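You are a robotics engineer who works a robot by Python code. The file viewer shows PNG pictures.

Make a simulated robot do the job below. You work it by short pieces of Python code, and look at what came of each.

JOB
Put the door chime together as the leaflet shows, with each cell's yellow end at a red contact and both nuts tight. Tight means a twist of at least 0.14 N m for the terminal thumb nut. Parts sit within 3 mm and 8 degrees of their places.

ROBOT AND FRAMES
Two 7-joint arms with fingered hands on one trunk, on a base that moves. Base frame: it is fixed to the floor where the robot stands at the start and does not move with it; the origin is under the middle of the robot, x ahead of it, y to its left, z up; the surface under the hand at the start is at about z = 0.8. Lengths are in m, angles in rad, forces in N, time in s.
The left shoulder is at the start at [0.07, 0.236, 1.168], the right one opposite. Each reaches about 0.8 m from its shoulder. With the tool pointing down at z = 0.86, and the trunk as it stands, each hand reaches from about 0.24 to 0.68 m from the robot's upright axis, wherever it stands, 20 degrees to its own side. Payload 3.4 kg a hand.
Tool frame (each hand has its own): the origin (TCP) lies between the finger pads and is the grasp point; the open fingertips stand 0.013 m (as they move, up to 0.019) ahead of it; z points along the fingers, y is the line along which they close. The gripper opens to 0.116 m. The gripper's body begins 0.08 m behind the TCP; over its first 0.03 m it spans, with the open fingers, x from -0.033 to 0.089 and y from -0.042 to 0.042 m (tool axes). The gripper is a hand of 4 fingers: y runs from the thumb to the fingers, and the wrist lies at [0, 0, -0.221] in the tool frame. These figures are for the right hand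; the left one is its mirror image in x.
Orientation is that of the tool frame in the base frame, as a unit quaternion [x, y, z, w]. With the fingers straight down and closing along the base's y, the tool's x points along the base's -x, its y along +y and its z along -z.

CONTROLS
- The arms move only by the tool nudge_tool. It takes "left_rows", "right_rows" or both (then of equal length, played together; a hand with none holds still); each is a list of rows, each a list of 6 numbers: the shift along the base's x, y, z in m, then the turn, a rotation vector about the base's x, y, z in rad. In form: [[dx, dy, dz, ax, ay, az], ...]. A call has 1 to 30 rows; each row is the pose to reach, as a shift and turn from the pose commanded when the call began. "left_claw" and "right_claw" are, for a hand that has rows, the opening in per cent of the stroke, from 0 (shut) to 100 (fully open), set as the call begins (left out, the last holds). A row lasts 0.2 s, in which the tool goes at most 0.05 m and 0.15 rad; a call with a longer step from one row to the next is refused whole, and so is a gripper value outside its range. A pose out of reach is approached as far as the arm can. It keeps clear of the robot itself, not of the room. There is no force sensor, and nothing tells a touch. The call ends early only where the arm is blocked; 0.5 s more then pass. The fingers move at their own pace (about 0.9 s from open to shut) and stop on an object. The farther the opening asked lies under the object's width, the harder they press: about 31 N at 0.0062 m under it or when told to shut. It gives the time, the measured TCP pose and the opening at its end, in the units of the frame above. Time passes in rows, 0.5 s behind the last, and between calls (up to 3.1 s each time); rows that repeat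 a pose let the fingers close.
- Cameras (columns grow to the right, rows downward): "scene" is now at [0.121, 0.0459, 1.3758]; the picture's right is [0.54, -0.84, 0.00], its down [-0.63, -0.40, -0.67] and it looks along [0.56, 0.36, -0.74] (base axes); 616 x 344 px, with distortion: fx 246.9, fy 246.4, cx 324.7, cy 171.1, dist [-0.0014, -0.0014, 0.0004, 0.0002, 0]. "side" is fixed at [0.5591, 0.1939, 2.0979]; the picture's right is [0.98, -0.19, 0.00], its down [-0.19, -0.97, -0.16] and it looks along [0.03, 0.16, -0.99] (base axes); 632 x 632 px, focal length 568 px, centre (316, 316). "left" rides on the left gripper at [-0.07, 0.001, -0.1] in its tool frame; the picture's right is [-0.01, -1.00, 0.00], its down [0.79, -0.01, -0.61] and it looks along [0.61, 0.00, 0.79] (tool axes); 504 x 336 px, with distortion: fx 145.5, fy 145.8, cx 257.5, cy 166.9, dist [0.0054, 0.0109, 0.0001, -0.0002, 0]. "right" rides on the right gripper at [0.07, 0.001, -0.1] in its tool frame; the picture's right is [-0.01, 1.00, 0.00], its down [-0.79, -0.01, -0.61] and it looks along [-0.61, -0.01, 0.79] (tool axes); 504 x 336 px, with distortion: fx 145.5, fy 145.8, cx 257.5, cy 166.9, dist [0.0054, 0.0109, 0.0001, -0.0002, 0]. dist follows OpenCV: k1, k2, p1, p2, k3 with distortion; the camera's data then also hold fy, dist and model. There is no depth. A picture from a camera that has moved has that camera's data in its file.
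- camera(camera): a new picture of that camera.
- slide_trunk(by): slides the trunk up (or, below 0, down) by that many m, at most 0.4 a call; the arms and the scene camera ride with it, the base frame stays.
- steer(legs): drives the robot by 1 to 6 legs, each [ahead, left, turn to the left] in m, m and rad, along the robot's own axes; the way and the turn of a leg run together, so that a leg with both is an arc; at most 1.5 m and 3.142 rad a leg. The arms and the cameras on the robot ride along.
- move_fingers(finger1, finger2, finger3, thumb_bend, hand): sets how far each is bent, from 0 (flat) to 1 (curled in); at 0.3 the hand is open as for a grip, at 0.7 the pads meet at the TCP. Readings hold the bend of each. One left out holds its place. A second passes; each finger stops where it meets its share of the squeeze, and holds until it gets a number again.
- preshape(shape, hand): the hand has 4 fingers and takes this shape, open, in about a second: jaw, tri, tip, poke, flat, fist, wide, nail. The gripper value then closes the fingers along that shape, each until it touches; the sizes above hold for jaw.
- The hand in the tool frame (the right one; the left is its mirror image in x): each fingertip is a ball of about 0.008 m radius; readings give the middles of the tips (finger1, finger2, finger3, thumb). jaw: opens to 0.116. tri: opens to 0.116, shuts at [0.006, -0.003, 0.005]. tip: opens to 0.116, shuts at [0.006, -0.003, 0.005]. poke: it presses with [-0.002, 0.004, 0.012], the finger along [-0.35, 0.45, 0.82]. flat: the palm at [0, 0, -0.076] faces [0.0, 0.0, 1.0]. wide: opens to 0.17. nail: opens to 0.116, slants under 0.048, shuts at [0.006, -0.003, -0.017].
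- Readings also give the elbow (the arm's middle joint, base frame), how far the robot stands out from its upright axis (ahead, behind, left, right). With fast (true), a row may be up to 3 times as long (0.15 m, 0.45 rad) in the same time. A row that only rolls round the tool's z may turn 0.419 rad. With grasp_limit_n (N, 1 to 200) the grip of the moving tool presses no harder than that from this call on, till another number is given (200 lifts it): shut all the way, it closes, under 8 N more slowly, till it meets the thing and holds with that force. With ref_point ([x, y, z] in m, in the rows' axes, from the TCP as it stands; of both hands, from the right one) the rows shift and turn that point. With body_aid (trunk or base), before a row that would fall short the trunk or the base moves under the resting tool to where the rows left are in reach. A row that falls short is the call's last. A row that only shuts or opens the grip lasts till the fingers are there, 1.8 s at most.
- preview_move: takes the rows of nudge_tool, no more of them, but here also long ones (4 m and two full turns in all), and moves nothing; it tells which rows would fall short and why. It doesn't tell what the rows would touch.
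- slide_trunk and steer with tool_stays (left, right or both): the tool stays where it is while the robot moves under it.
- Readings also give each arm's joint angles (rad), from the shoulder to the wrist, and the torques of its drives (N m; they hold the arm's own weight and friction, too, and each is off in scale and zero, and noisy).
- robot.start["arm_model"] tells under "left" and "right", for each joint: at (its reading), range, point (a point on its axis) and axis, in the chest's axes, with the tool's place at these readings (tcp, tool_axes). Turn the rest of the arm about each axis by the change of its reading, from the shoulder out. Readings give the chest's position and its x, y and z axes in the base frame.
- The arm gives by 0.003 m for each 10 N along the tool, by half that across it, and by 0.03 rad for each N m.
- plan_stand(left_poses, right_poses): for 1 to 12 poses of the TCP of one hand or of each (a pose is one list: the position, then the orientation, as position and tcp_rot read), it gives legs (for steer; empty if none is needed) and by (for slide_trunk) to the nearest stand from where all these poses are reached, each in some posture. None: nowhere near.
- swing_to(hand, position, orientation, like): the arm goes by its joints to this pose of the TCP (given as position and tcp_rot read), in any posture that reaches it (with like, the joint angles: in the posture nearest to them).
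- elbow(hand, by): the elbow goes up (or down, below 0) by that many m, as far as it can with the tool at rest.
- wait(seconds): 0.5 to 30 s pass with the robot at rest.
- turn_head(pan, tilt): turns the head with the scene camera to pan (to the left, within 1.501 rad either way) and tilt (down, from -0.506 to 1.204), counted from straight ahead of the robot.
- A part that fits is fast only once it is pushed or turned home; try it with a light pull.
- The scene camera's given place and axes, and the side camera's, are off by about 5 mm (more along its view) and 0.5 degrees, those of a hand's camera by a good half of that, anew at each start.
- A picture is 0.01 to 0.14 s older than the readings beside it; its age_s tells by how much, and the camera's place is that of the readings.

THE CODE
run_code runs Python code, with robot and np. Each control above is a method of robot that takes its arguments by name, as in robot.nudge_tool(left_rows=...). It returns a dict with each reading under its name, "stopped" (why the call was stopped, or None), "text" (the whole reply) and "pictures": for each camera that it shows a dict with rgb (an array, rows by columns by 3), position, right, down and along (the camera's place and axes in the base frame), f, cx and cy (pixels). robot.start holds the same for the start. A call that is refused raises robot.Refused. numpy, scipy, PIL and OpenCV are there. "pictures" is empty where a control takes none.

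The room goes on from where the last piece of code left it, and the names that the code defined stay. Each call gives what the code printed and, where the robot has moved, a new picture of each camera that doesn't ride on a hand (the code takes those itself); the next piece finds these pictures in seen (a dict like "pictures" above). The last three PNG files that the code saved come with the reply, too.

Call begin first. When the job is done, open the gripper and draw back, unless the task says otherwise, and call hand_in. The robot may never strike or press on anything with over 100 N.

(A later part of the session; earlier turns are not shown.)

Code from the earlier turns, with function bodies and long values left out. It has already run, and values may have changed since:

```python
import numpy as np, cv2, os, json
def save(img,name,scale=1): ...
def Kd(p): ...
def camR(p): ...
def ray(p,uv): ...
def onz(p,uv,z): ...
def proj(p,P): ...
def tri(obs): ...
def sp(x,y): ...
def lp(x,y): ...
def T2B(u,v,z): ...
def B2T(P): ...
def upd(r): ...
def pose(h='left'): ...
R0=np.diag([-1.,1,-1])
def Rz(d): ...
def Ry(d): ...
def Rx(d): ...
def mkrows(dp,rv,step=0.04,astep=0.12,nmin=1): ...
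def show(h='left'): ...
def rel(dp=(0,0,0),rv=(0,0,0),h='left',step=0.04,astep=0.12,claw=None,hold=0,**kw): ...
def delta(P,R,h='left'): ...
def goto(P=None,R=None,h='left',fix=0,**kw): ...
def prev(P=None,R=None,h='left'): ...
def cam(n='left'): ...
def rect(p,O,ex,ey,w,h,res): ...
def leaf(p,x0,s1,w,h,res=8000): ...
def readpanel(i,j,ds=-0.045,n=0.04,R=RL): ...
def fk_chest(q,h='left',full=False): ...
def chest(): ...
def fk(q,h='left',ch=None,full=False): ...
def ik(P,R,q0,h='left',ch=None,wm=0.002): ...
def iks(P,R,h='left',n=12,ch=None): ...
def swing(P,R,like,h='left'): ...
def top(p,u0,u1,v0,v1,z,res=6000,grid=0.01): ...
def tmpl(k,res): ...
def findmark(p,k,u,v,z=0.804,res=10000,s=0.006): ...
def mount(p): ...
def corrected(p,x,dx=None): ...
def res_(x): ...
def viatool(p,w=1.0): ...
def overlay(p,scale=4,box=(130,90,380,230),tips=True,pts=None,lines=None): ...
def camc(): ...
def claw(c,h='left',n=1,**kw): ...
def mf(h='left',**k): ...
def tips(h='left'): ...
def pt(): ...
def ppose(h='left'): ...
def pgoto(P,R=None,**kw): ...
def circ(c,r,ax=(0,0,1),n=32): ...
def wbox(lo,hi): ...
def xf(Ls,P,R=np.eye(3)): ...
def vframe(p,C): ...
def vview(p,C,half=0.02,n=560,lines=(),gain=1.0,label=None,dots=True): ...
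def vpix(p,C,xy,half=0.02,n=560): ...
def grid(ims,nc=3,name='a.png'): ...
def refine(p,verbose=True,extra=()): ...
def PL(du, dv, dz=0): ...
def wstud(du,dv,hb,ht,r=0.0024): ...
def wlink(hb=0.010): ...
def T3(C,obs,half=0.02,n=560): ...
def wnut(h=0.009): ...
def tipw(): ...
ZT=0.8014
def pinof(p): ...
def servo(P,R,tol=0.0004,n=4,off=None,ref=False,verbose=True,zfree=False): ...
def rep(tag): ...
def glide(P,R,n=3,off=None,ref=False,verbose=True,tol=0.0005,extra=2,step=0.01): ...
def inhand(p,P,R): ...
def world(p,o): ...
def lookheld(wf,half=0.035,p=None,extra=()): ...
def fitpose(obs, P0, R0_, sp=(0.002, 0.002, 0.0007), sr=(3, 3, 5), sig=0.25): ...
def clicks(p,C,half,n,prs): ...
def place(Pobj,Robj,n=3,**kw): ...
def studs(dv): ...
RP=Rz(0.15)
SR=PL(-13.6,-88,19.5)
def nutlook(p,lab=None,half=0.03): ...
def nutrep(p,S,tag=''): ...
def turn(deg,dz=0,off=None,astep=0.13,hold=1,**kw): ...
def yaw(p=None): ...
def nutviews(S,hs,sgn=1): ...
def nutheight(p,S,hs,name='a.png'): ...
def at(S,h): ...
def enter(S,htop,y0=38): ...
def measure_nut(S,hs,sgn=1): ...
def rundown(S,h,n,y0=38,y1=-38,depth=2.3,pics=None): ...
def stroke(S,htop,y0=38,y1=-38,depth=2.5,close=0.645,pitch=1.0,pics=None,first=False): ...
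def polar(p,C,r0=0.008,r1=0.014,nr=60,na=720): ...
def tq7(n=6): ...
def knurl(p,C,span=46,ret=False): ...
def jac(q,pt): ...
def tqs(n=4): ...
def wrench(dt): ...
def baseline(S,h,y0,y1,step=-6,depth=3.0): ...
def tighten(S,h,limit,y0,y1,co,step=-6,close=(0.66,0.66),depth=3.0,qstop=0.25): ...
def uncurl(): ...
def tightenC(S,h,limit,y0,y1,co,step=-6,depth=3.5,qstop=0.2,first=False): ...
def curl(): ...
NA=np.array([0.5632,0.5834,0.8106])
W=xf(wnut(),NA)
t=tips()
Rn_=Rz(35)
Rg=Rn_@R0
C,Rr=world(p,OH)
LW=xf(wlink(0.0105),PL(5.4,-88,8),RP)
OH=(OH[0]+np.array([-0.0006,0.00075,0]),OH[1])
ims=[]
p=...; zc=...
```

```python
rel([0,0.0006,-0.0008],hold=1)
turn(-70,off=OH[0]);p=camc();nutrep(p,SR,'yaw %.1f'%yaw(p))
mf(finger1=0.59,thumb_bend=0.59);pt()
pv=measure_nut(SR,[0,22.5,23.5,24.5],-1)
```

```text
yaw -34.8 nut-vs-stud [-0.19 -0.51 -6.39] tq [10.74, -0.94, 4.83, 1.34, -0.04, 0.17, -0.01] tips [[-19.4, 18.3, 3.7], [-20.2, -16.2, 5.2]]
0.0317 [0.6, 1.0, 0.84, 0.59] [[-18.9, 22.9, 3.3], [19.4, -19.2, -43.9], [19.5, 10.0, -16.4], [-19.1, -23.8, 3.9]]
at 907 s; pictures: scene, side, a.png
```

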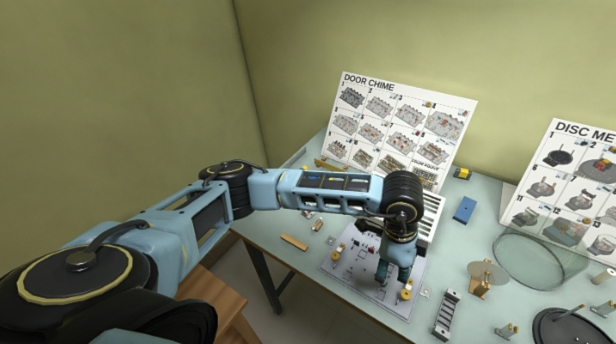

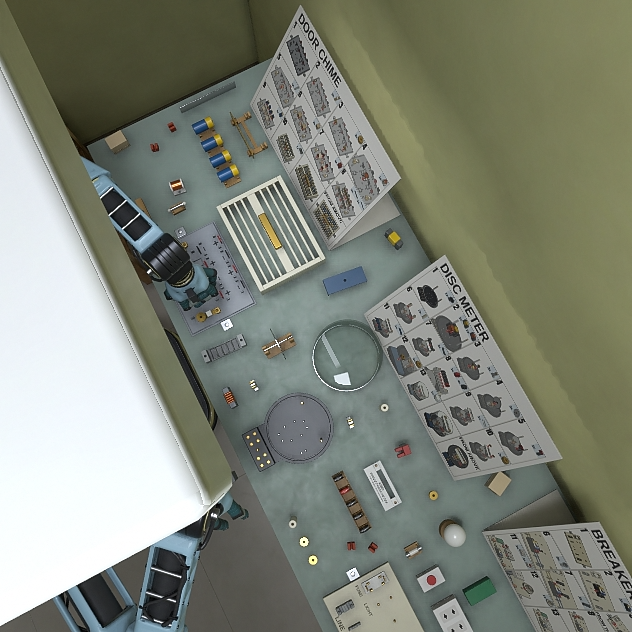

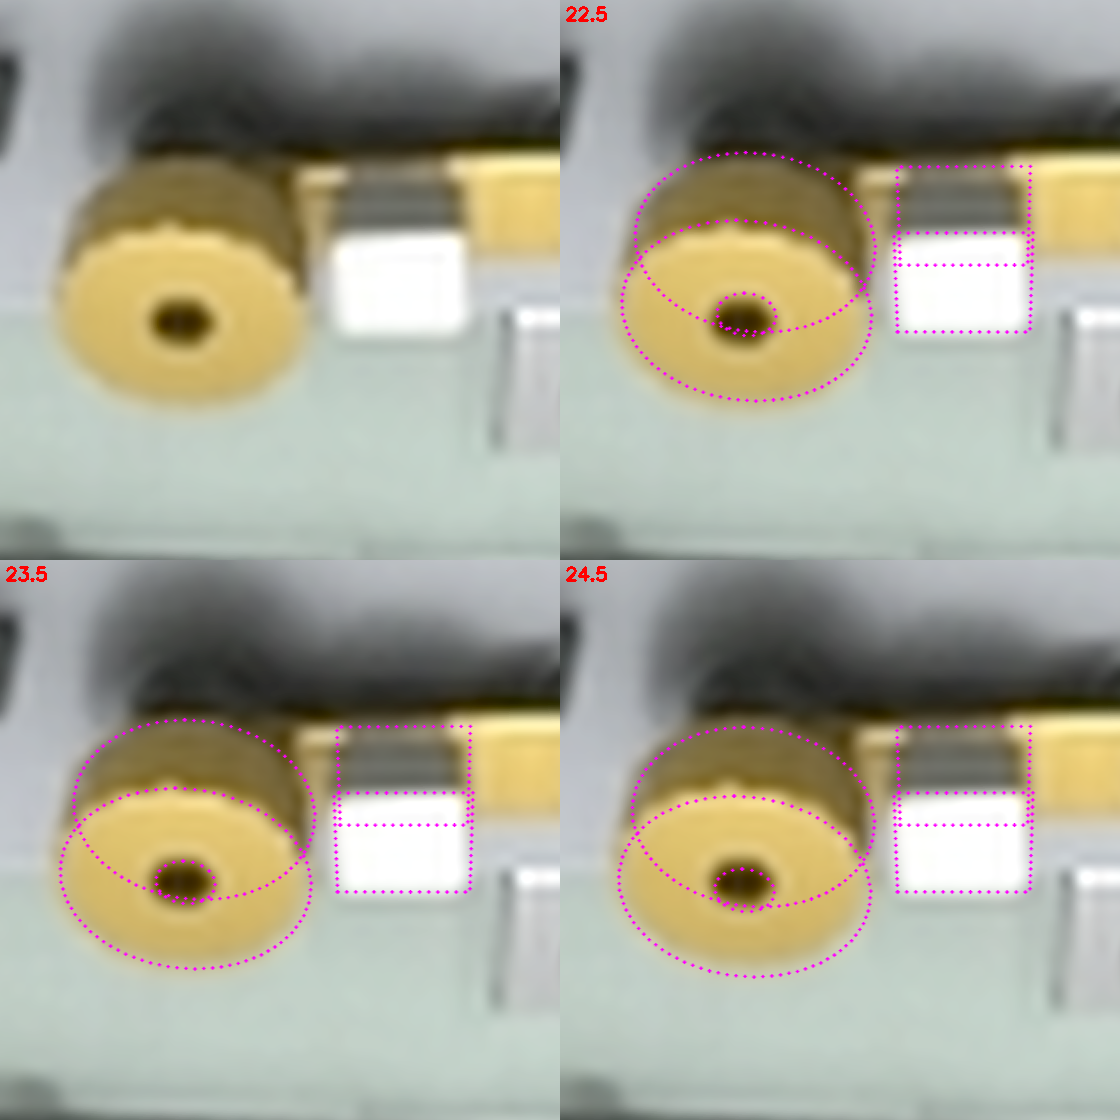

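```python
def rundown(S,h,n,y0=38,y1=-38,depth=2.3,pics=None):
    enter(S,h,y0)
    for i in range(n):
        stroke(S,h,y0,y1,depth=depth,pitch=0.75,pics=pics if i in(0,n-1) else None,first=i==0)
        h=max(20.4,h-0.72*(y0-y1)/360)
    return h
pics=[]
h=rundown(SR,23.3,10,y0=34,y1=-38,pics=pics)
grid(pics,4,'b.png')
pv=measure_nut(SR,[0,21,22,23],-1)
```

```text
h 23.3 w 0.0194 tips1 [[-18.4, 17.0, 5.2], [-18.9, -16.7, 5.3]] tq7 0.03 [0.02, 0.04, 0.06, 0.04] yaw -38.4 pin [ 0.8 -1.2 19.8]
h 23.2 w 0.0189 tips1 [[-18.6, 16.5, 5.3], [-18.4, -17.7, 5.1]] tq7 0.04 [0.02, 0.05, 0.03, 0.07] yaw -38.0 pin [ 0.1 -0.3 20.8]
h 23.0 w 0.0195 tips1 [[-19.7, 17.4, 5.5], [-19.4, -16.3, 3.8]] tq7 -0.01 [-0.01, 0.03, 0.04, 0.0] yaw -37.8 pin [ 0.2 -1.1 20.8]
h 22.9 w 0.0195 tips1 [[-19.2, 17.7, 5.3], [-18.3, -16.5, 6.4]] tq7 0.05 [0.03, 0.0, -0.02, -0.06] yaw -38.1 pin [ 0.1 -0.8 20.7]
h 22.7 w 0.0190 tips1 [[-19.1, 17.7, 5.0], [-19.3, -16.6, 4.6]] tq7 0.08 [0.03, 0.07, 0.07, 0.03] yaw -37.9 pin [-0.2 -0.2 20.5]
h 22.6 w 0.0203 tips1 [[-19.3, 19.5, 5.6], [-18.0, -16.8, 4.6]] tq7 0.07 [-0.01, 0.05, -0.02, -0.01] yaw -38.1 pin [-0.2 -1.9 20.2]
h 22.4 w 0.0192 tips1 [[-19.0, 17.6, 5.0], [-19.0, -15.7, 4.3]] tq7 0.01 [-0.04, 0.02, 0.04, 0.02] yaw -37.7 pin [ 0.1 -1.  19.4]
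h 22.3 w 0.0190 tips1 [[-19.1, 17.9, 5.4], [-20.0, -16.7, 4.8]] tq7 0.1 [-0.03, 0.07, 0.04, 0.07] yaw -37.9 pin [ 0.4 -0.7 20.5]
h 22.1 w 0.0195 tips1 [[-18.3, 17.0, 4.0], [-19.2, -16.2, 4.4]] tq7 0.0 [0.02, 0.08, 0.0, 0.02] yaw -38.3 pin [ 0.5 -0.7 20.8]
h 22.0 w 0.0191 tips1 [[-19.3, 17.4, 4.9], [-19.3, -16.3, 3.3]] tq7 0.07 [0.0, 0.04, 0.06, 0.0] yaw -38.0 pin [ 1.  -1.7 19.8]
at 1025 s; pictures: scene, side, b.png, a.png
```

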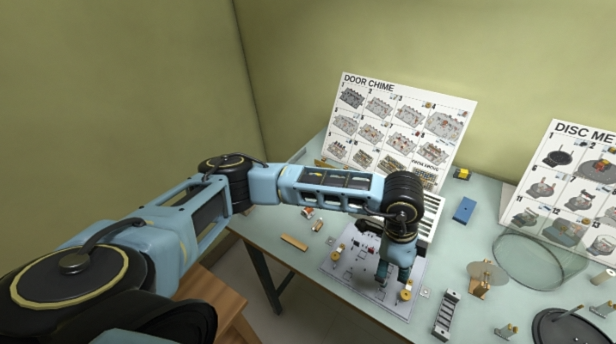

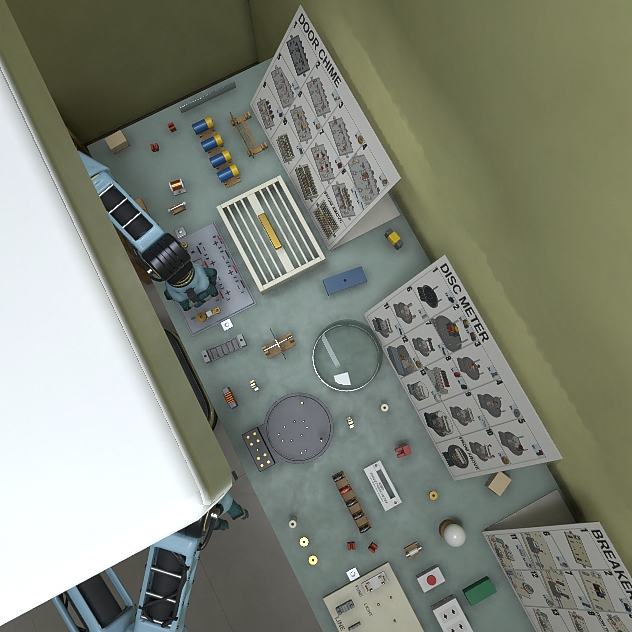

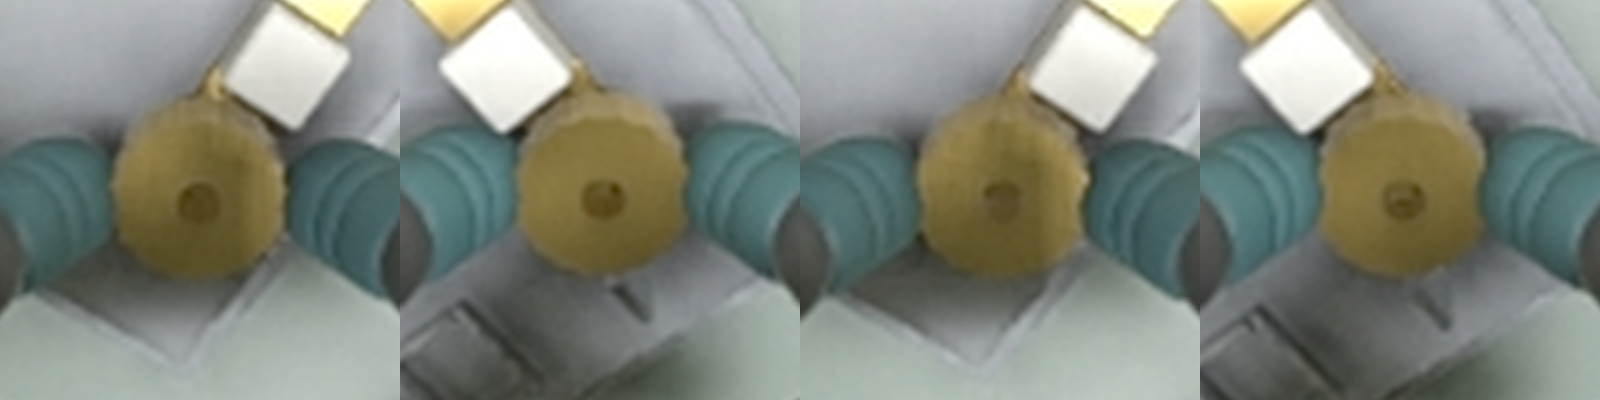

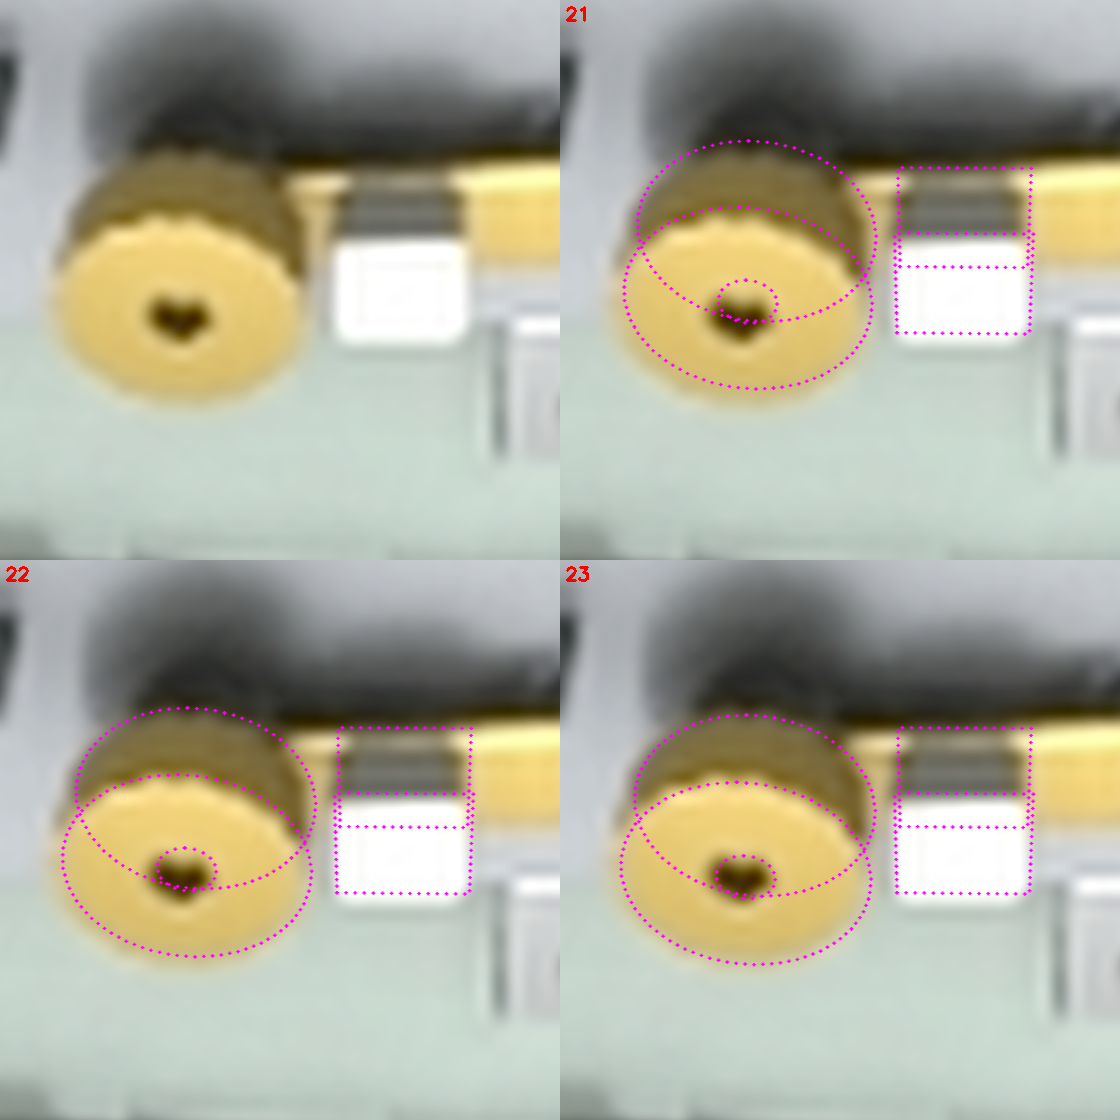

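```python
pics=[]
h=rundown(SR,21.4,6,y0=32,y1=-36,pics=pics)
COR=baseline(SR,20.4,24,-30)
rel([0,0,0.06],step=0.01,grasp_limit_n=200)
uncurl();upd(robot.wait(seconds=1))
upd(robot.preshape(shape='jaw',hand='left'));claw(29,n=5);pt()
```

```text
h 21.4 w 0.0190 tips1 [[-19.3, 18.0, 4.7], [-18.0, -15.3, 4.5]] tq7 0.02 [0.02, 0.04, 0.06, 0.03] yaw -36.4 pin [ 0.9 -1.7 19.1]
h 21.3 w 0.0193 tips1 [[-18.9, 18.5, 4.9], [-18.6, -17.0, 5.2]] tq7 0.05 [0.01, 0.07, 0.02, 0.01] yaw -36.1 pin [-0.  -0.7 19.4]
h 21.1 w 0.0192 tips1 [[-19.0, 17.4, 4.4], [-20.0, -15.4, 4.3]] tq7 0.03 [0.0, 0.06, 0.06, 0.05] yaw -36.1 pin [ 0.  -1.1 18.5]
h 21.0 w 0.0193 tips1 [[-19.2, 16.9, 4.5], [-20.0, -15.8, 4.7]] tq7 0.03 [-0.03, 0.05, 0.03, 0.01] yaw -36.4 pin [-0.1 -0.8 19. ]
h 20.9 w 0.0190 tips1 [[-19.3, 16.7, 5.7], [-18.0, -17.0, 3.4]] tq7 0.03 [0.02, 0.09, 0.07, 0.07] yaw -36.3 pin [ 0.9 -0.5 18.4]
h 20.7 w 0.0193 tips1 [[-18.5, 18.1, 4.8], [-18.3, -16.4, 4.2]] tq7 0.07 [0.0, 0.07, 0.03, 0.03] yaw -36.2 pin [ 0.8 -1.3 18.1]
[[11.07 -1.2   5.38  2.12  0.   -0.03  0.06]
 [10.72 -1.37  5.32  2.05  0.03 -0.01  0.03]
 [11.01 -1.31  5.39  1.95  0.03 -0.02  0.04]
 [11.02 -0.93  5.46  1.96 -0.   -0.05  0.04]
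 [10.94 -0.82  5.44  1.89  0.02 -0.04  0.05]
 [11.06 -0.72  5.4   1.77  0.02 -0.02  0.04]
 [10.86 -0.87  5.43  1.84  0.04 -0.04  0.04]
 [10.89 -0.87  5.36  1.66  0.02 -0.05  0.06]
 [10.72 -0.77  5.22  1.69  0.01 -0.08  0.06]]
0.0326 [0.59, 0.5, 0.5, 0.59] [[-19.1, 23.7, 5.1], [18.8, 37.5, 5.5], [18.5, -35.9, 5.4], [-17.7, -23.6, 4.9]]
0.0329 [0.59, 0.58, 0.59, 0.58] [[-18.9, 23.5, 4.7], [18.9, 24.8, 5.1], [19.0, -24.0, 4.9], [-18.2, -25.3, 4.9]]
at 1128 s; pictures: scene, side
```

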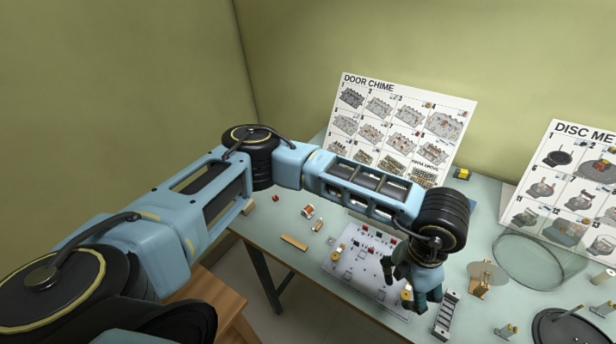

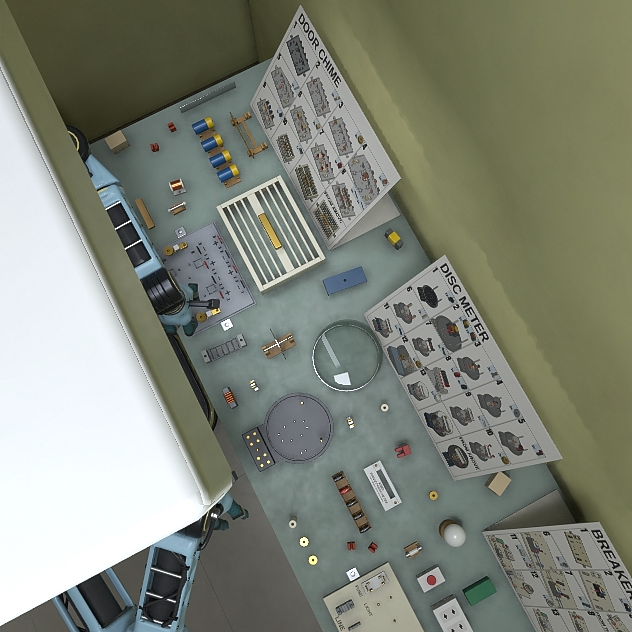

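```python
pgoto(at(SR,45),Rz(20)@R0)
PS=tightenC(SR,20.3,25,20,-28,COR,first=True,qstop=0.2)
grid([vview(q,at(SR,20.2),0.03,400,gain=1.5) for q in PS],4)
```

```text
cmd 20 yaw 19.8 F [-0.1  0.6  1.4] Tz -0.021 [-0.02 -0.01 -0.02 -0.03] knurl [-9.78  0.07  0.21] w 0.0114 [[-19.4, 15.6, 4.0], [-18.2, -15.6, 3.8]]
cmd 14 yaw 14.1 F [-0.1  0.2  3.2] Tz -0.006 [ 0.    0.   -0.02 -0.01] knurl [0.85 0.13 0.23] w 0.0114 [[-18.5, 15.2, 3.9], [-18.2, -15.6, 3.8]]
cmd 8 yaw 8.0 F [ 1.  -0.5  4.1] Tz -0.051 [-0.09 -0.07 -0.04 -0.01] knurl [-7.4   0.14  0.52] w 0.0113 [[-18.5, 15.2, 3.9], [-18.2, -15.6, 3.8]]
cmd 2 yaw 1.9 F [1.3 0.6 4.5] Tz -0.038 [-0.06 -0.01 -0.04 -0.05] knurl [9.71 0.13 0.63] w 0.0113 [[-18.5, 15.2, 3.9], [-18.2, -15.6, 3.8]]
cmd -4 yaw -4.1 F [ 0.5 -0.3  4.8] Tz -0.009 [-0.05  0.05 -0.05  0.01] knurl [3.96 0.18 0.74] w 0.0106 [[-18.5, 15.2, 3.9], [-18.2, -15.6, 3.8]]
cmd -10 yaw -10.0 F [ 1.3 -1.5  4.7] Tz -0.036 [-0.06 -0.02 -0.02 -0.05] knurl [-4.4   0.19  0.71] w 0.0107 [[-18.5, 15.2, 3.9], [-18.2, -15.6, 3.8]]
cmd -16 yaw -16.1 F [ 0.1 -1.5  5.1] Tz -0.037 [-0.05 -0.02 -0.03 -0.05] knurl [-9.01  0.16  0.68] w 0.0107 [[-18.5, 15.2, 3.9], [-18.2, -15.6, 3.8]]
cmd -22 yaw -22.2 F [ 0.4 -1.5  4.7] Tz -0.039 [-0.06 -0.03 -0.02 -0.05] knurl [4.04 0.19 0.56] w 0.0107 [[-18.5, 15.2, 3.9], [-18.2, -15.6, 3.8]]
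cmd -28 yaw -27.9 F [ 0.3 -1.5  4.9] Tz -0.040 [-0.07 -0.01 -0.03 -0.05] knurl [-0.94  0.13  0.51] w 0.0107 [[-18.5, 15.2, 3.9], [-18.2, -15.6, 3.8]]
at 1156 s; pictures: scene, side, a.png
```

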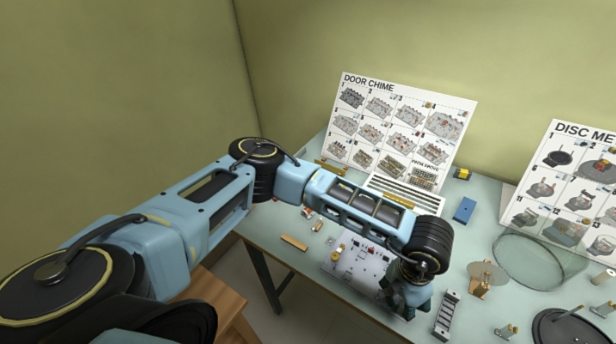

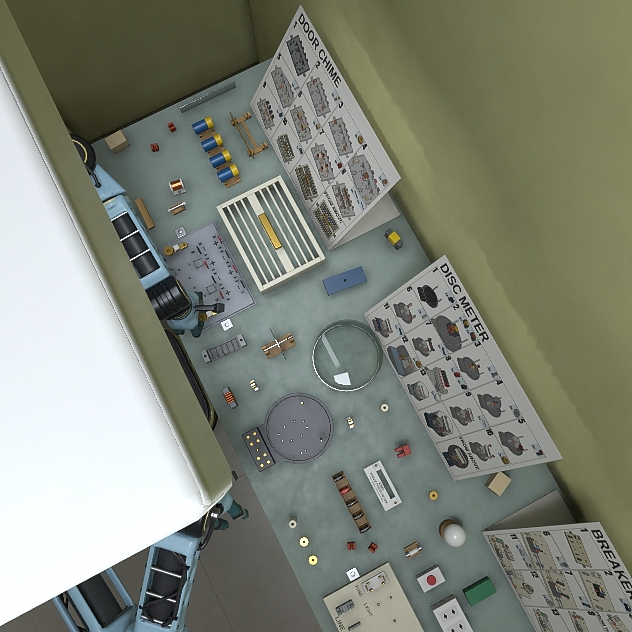

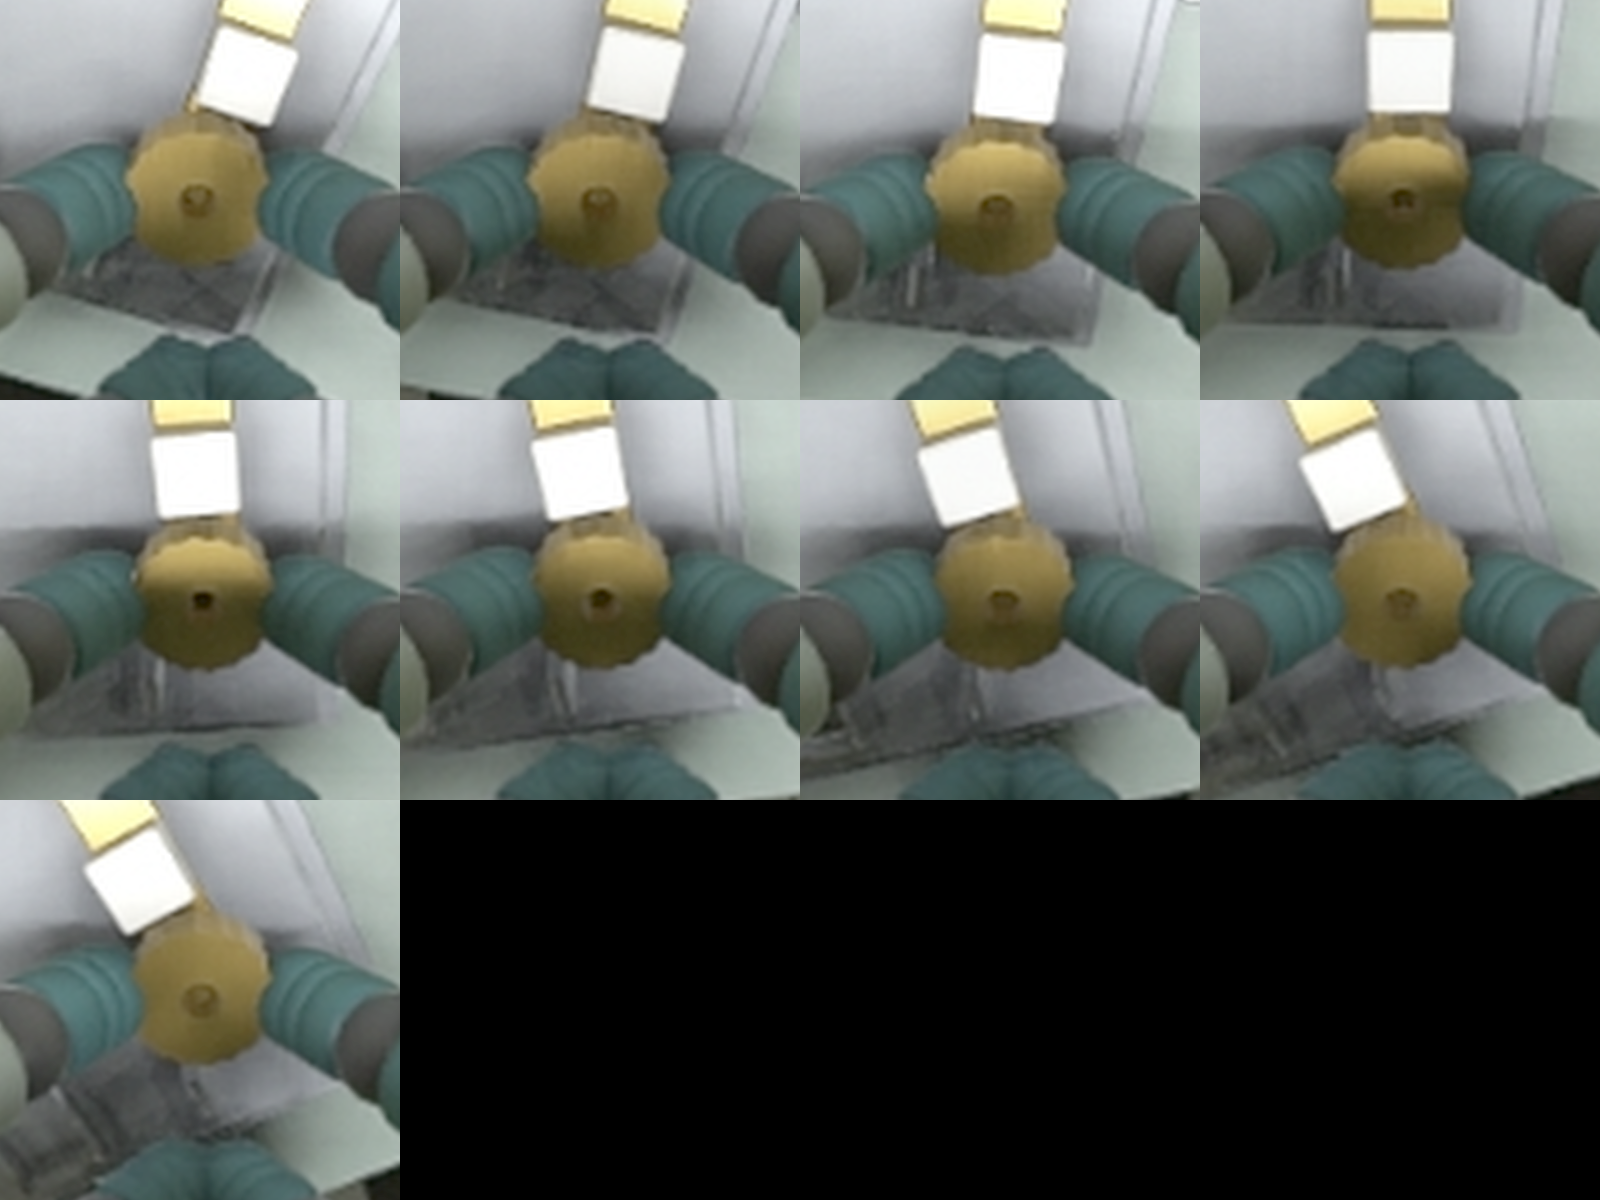

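```python
import io,contextlib,re
done=False
for k in range(6):
    buf=io.StringIO()
    with contextlib.redirect_stdout(buf):
        PS=tightenC(SR,20.3,26,20,-28,COR,step=-8,qstop=0.21)
    txt=buf.getvalue();tz=[float(x) for x in re.findall(r'Tz (-?[\d.]+)',txt)]
    print(k,tz)
    if min(tz)<-0.15: print(txt)
    if min(tz)<-0.21 or 'STOPPED' in txt: break
grid([vview(q,at(SR,20.2),0.03,400,gain=1.5) for q in PS],4)
```

```text
0 [0.016, -0.019, -0.042, -0.031, -0.032, -0.045, -0.053]
1 [0.021, -0.015, -0.025, -0.037, -0.033, -0.034, -0.028]
2 [-0.003, 0.017, -0.006, 0.005, 0.001, -0.059, -0.052]
3 [0.027, 0.002, -0.033, 0.018, -0.024, -0.014, -0.017]
4 [0.048, -0.017, -0.011, -0.017, -0.022, -0.017, -0.058]
5 [-0.025, -0.017, -0.02, -0.028, -0.041, -0.035, -0.034]
at 1311 s; pictures: scene, side, a.png
```

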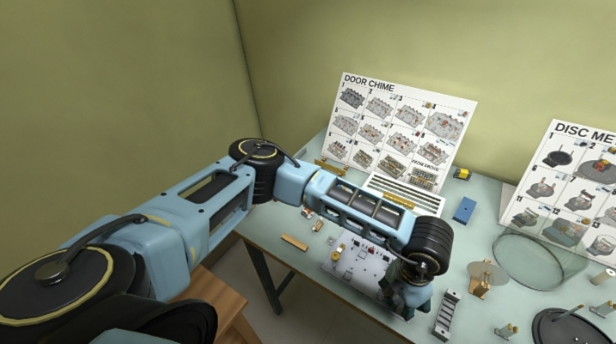

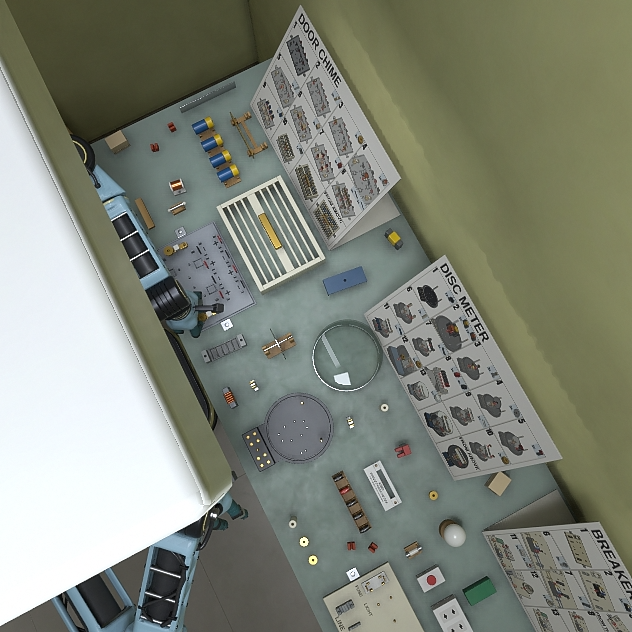

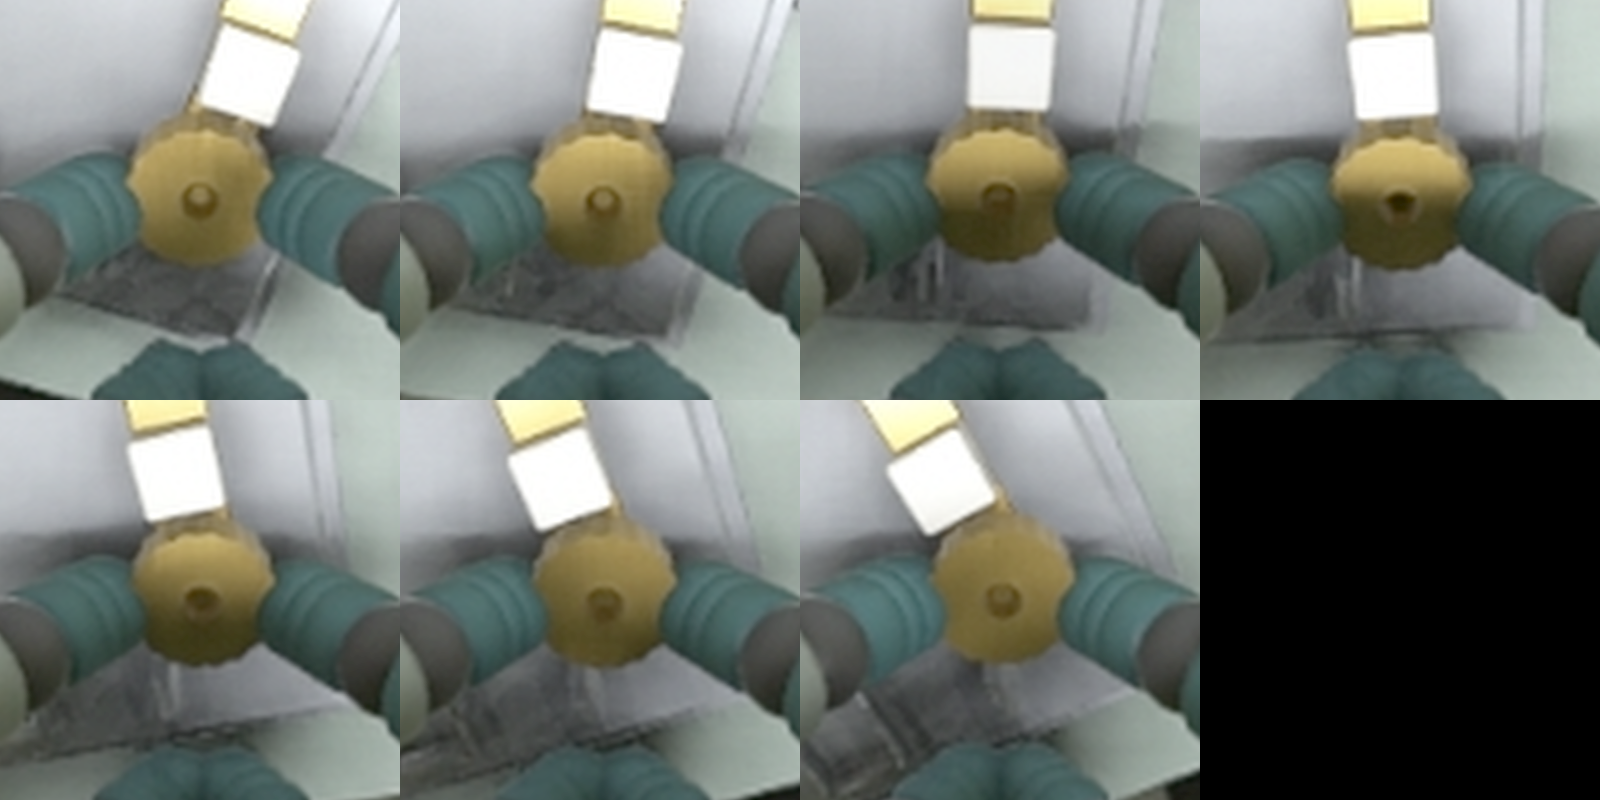

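```python
claw(29,n=4)
rel([0,0,0.03],step=0.01);claw(60,n=3)
pv=nutviews(SR+[0,0,0.005],None,-1)[0];nutheight(pv,SR,[0,20,21,22])
```

```text
at 1319 s; pictures: scene, side, a.png
```

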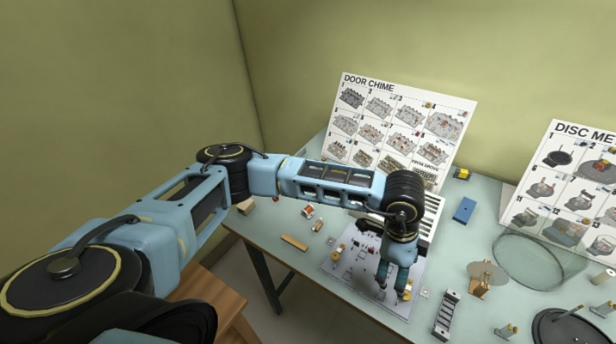

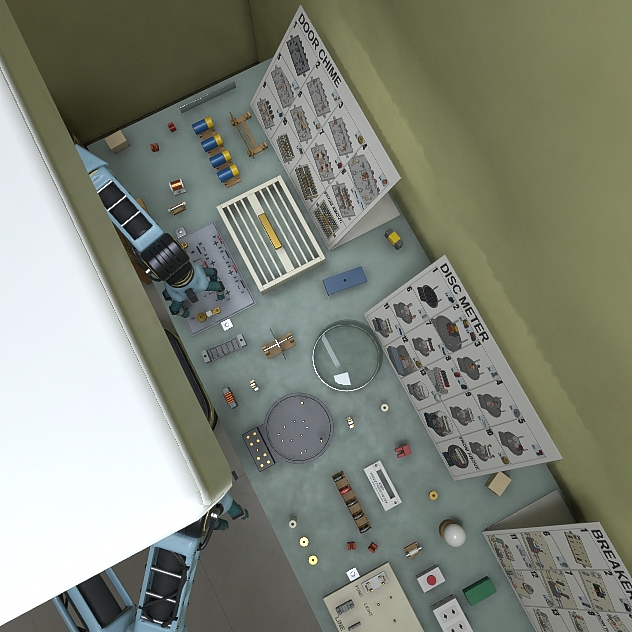

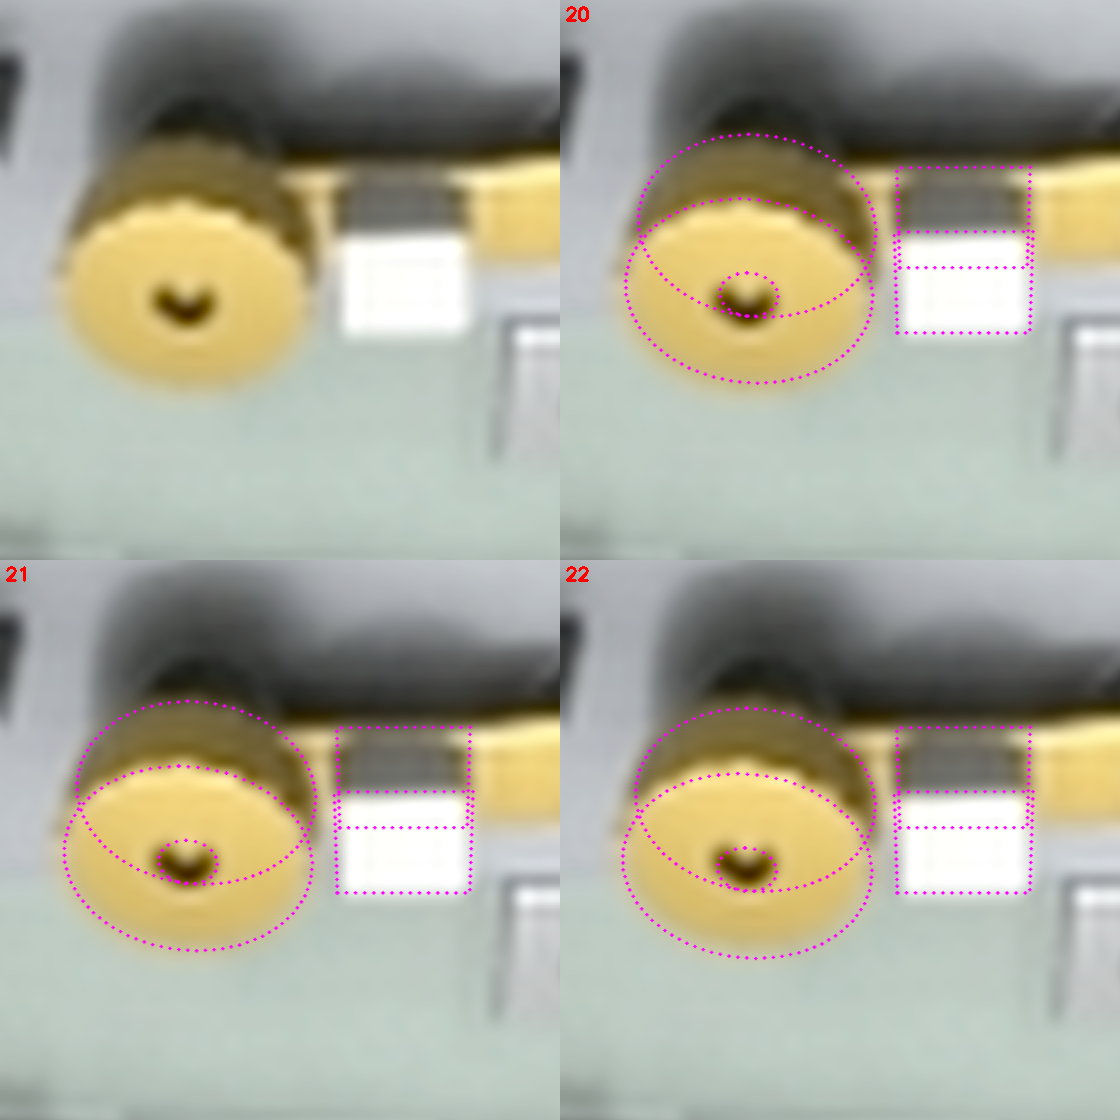

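```python
pgoto(at(SR,50),Rz(20)@R0);claw(29,n=4)
for k in range(6):
    buf=io.StringIO()
    with contextlib.redirect_stdout(buf):
        PS=tightenC(SR,20.3,26,20,-28,COR,step=-8,qstop=0.21,first=k==0)
    txt=buf.getvalue();tz=[float(x) for x in re.findall(r'Tz (-?[\d.]+)',txt)]
    print(k,tz)
    if min(tz)<-0.15: print(txt)
    if min(tz)<-0.21 or 'STOPPED' in txt: break
grid([vview(q,at(SR,20.2),0.03,400,gain=1.5) for q in PS],4)
```

```text
0 [-0.026, -0.024, -0.023, -0.033, -0.017, -0.033, -0.031]
1 [0.037, -0.01, -0.04, -0.037, -0.026, -0.031, -0.031]
2 [-0.009, -0.03, -0.031, -0.041, -0.026, -0.034, -0.039]
3 [-0.006, -0.002, -0.035, -0.02, -0.012, -0.029, -0.033]
4 [0.04, -0.02, -0.008, 0.006, -0.034, -0.036, -0.049]
5 [-0.04, -0.031, -0.03, -0.031, -0.006, -0.058, -0.078]
at 1466 s; pictures: scene, side, a.png
```

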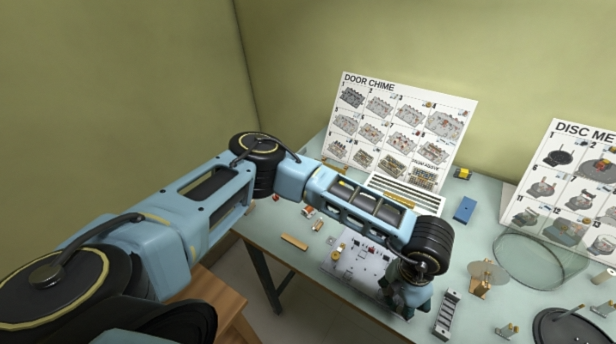

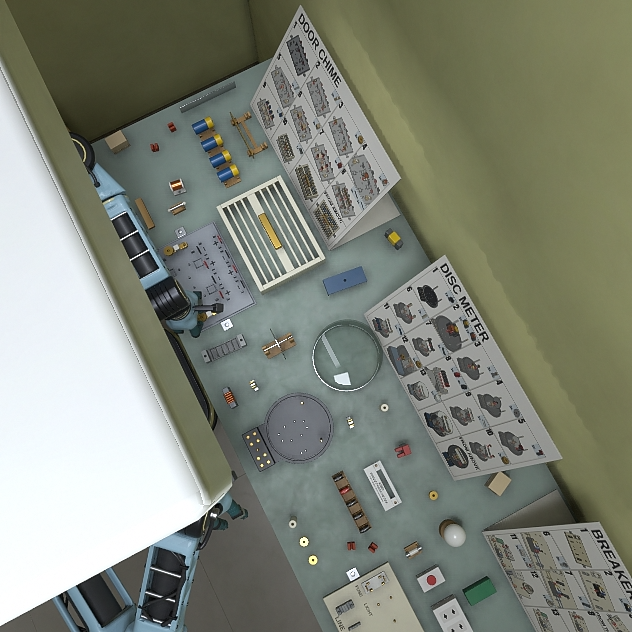

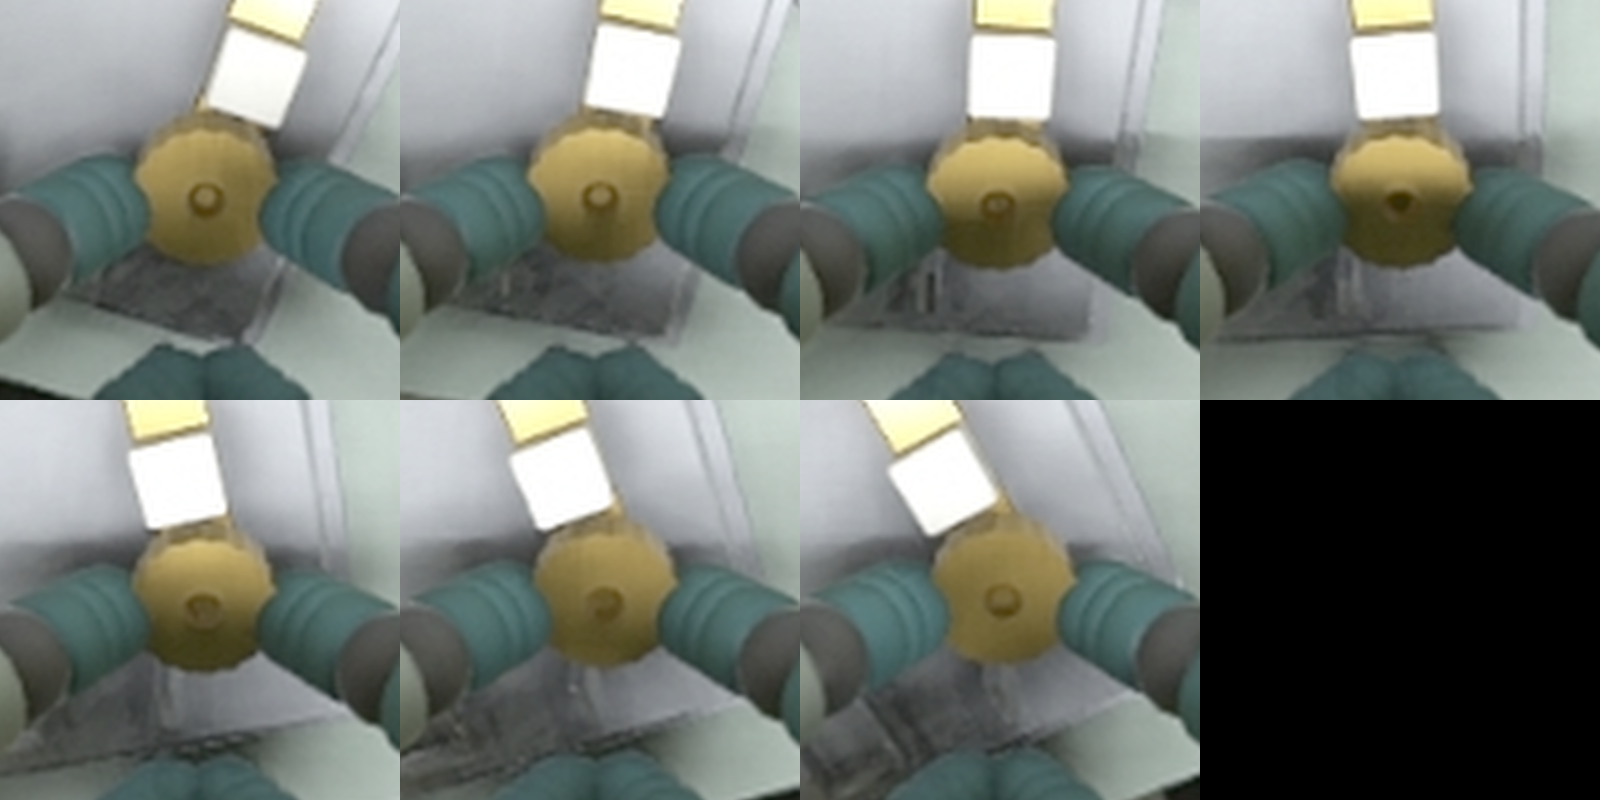

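```python
for k in range(5):
    buf=io.StringIO()
    with contextlib.redirect_stdout(buf):
        PS=tightenC(SR,20.0,26,20,-28,COR,step=-6,qstop=0.212)
    txt=buf.getvalue();tz=[float(x) for x in re.findall(r'Tz (-?[\d.]+)',txt)]
    print(k,tz)
    if min(tz)<-0.15: print(txt)
    if min(tz)<-0.212 or 'STOPPED' in txt: break
grid([vview(q,at(SR,20.2),0.03,400,gain=1.5) for q in PS],4)
```

```text
0 [-0.053, -0.052, -0.058, -0.071, -0.098, -0.118, -0.133, -0.081, -0.156]
cmd 20 yaw 19.9 F [0.5 0.1 1.5] Tz -0.053 [-0.05 -0.06 -0.04 -0.07] knurl [-8.89  0.1   0.16] w 0.0128 [[-18.9, 16.3, 4.6], [-19.2, -14.9, 3.2]]
cmd 14 yaw 14.1 F [0.5 1.5 1.7] Tz -0.052 [-0.04 -0.07 -0.05 -0.05] knurl [9.13 0.04 0.35] w 0.0128 [[-18.9, 16.3, 4.6], [-19.2, -14.9, 3.2]]
cmd 8 yaw 8.0 F [ 0.8 -0.1  1.7] Tz -0.058 [-0.09 -0.02 -0.04 -0.08] knurl [5.88 0.12 0.55] w 0.0128 [[-18.9, 16.3, 4.6], [-19.2, -14.9, 3.2]]
cmd 2 yaw 1.8 F [ 0.2 -0.5  1.4] Tz -0.071 [-0.13 -0.08 -0.05 -0.03] knurl [1.47 0.19 0.65] w 0.0126 [[-18.9, 16.3, 4.6], [-19.2, -14.9, 3.2]]
cmd -4 yaw -3.9 F [ 1.  -1.2  1.5] Tz -0.098 [-0.12 -0.09 -0.11 -0.07] knurl [-6.42  0.13  0.73] w 0.0127 [[-18.9, 16.3, 4.6], [-17.4, -14.6, 2.9]]
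cmd -10 yaw -10.0 F [-0.3 -0.5  1.7] Tz -0.118 [-0.1  -0.08 -0.13 -0.16] knurl [8.52 0.21 0.72] w 0.0127 [[-18.9, 16.3, 4.6], [-17.4, -14.6, 2.9]]
cmd -16 yaw -16.1 F [ 0.8 -1.1  1.8] Tz -0.133 [-0.16 -0.1  -0.13 -0.14] knurl [1.41 0.16 0.64] w 0.0127 [[-18.9, 16.3, 4.6], [-17.4, -14.6, 2.9]]
cmd -22 yaw -22.2 F [ 1.7 -1.8  1.8] Tz -0.081 [-0.15 -0.06 -0.07 -0.05] knurl [-3.13  0.16  0.54] w 0.0127 [[-18.9, 16.3, 4.6], [-19.4, -14.6, 3.9]]
cmd -28 yaw -27.8 F [ 0.1 -1.1  2. ] Tz -0.156 [-0.17 -0.13 -0.16 -0.15] knurl [9.57 0.11 0.49] w 0.0126 [[-18.9, 16.3, 4.6], [-19.9, -15.2, 3.9]]

1 [0.025, -0.085, -0.115, -0.098, -0.131, -0.189, -0.23]
cmd 20 yaw 19.7 F [0.  0.9 1.3] Tz 0.025 [0.02 0.03 0.01 0.03] knurl [9.54 0.05 0.19] w 0.0127 [[-19.5, 15.4, 3.7], [-19.1, -14.7, 3.0]]
cmd 14 yaw 13.9 F [ 1.6 -0.5  1.1] Tz -0.085 [-0.08 -0.11 -0.07 -0.08] knurl [-6.26  0.02  0.2 ] w 0.0126 [[-19.5, 15.4, 3.7], [-19.1, -14.7, 3.0]]
cmd 8 yaw 7.9 F [ 0.1 -0.3  1.4] Tz -0.115 [-0.14 -0.12 -0.09 -0.1 ] knurl [8.82 0.14 0.55] w 0.0128 [[-19.5, 15.4, 3.7], [-19.0, -13.3, 3.5]]
cmd 2 yaw 2.1 F [ 0.6 -0.4  1.4] Tz -0.098 [-0.12 -0.11 -0.05 -0.11] knurl [1.67 0.16 0.61] w 0.0128 [[-19.5, 15.4, 3.7], [-19.0, -13.3, 3.5]]
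cmd -4 yaw -4.0 F [ 1.9 -0.6  1.4] Tz -0.131 [-0.12 -0.13 -0.14 -0.13] knurl [-6.6   0.1   0.67] w 0.0125 [[-19.5, 15.4, 3.7], [-19.0, -14.8, 3.4]]
cmd -10 yaw -9.7 F [ 1.7 -1.7  1.6] Tz -0.189 [-0.12 -0.23 -0.21 -0.2 ] knurl [-9.55  0.19  0.69] w 0.0125 [[-19.5, 15.4, 3.7], [-18.8, -14.8, 4.0]]
cmd -16 yaw -16.1 F [ 1.6 -2.   1.7] Tz -0.230 [-0.24 -0.24 -0.24 -0.2 ] knurl [5.39 0.1  0.56] w 0.0125 [[-19.5, 15.4, 3.7], [-18.8, -14.8, 4.0]]
at 1518 s; pictures: scene, side, a.png
```

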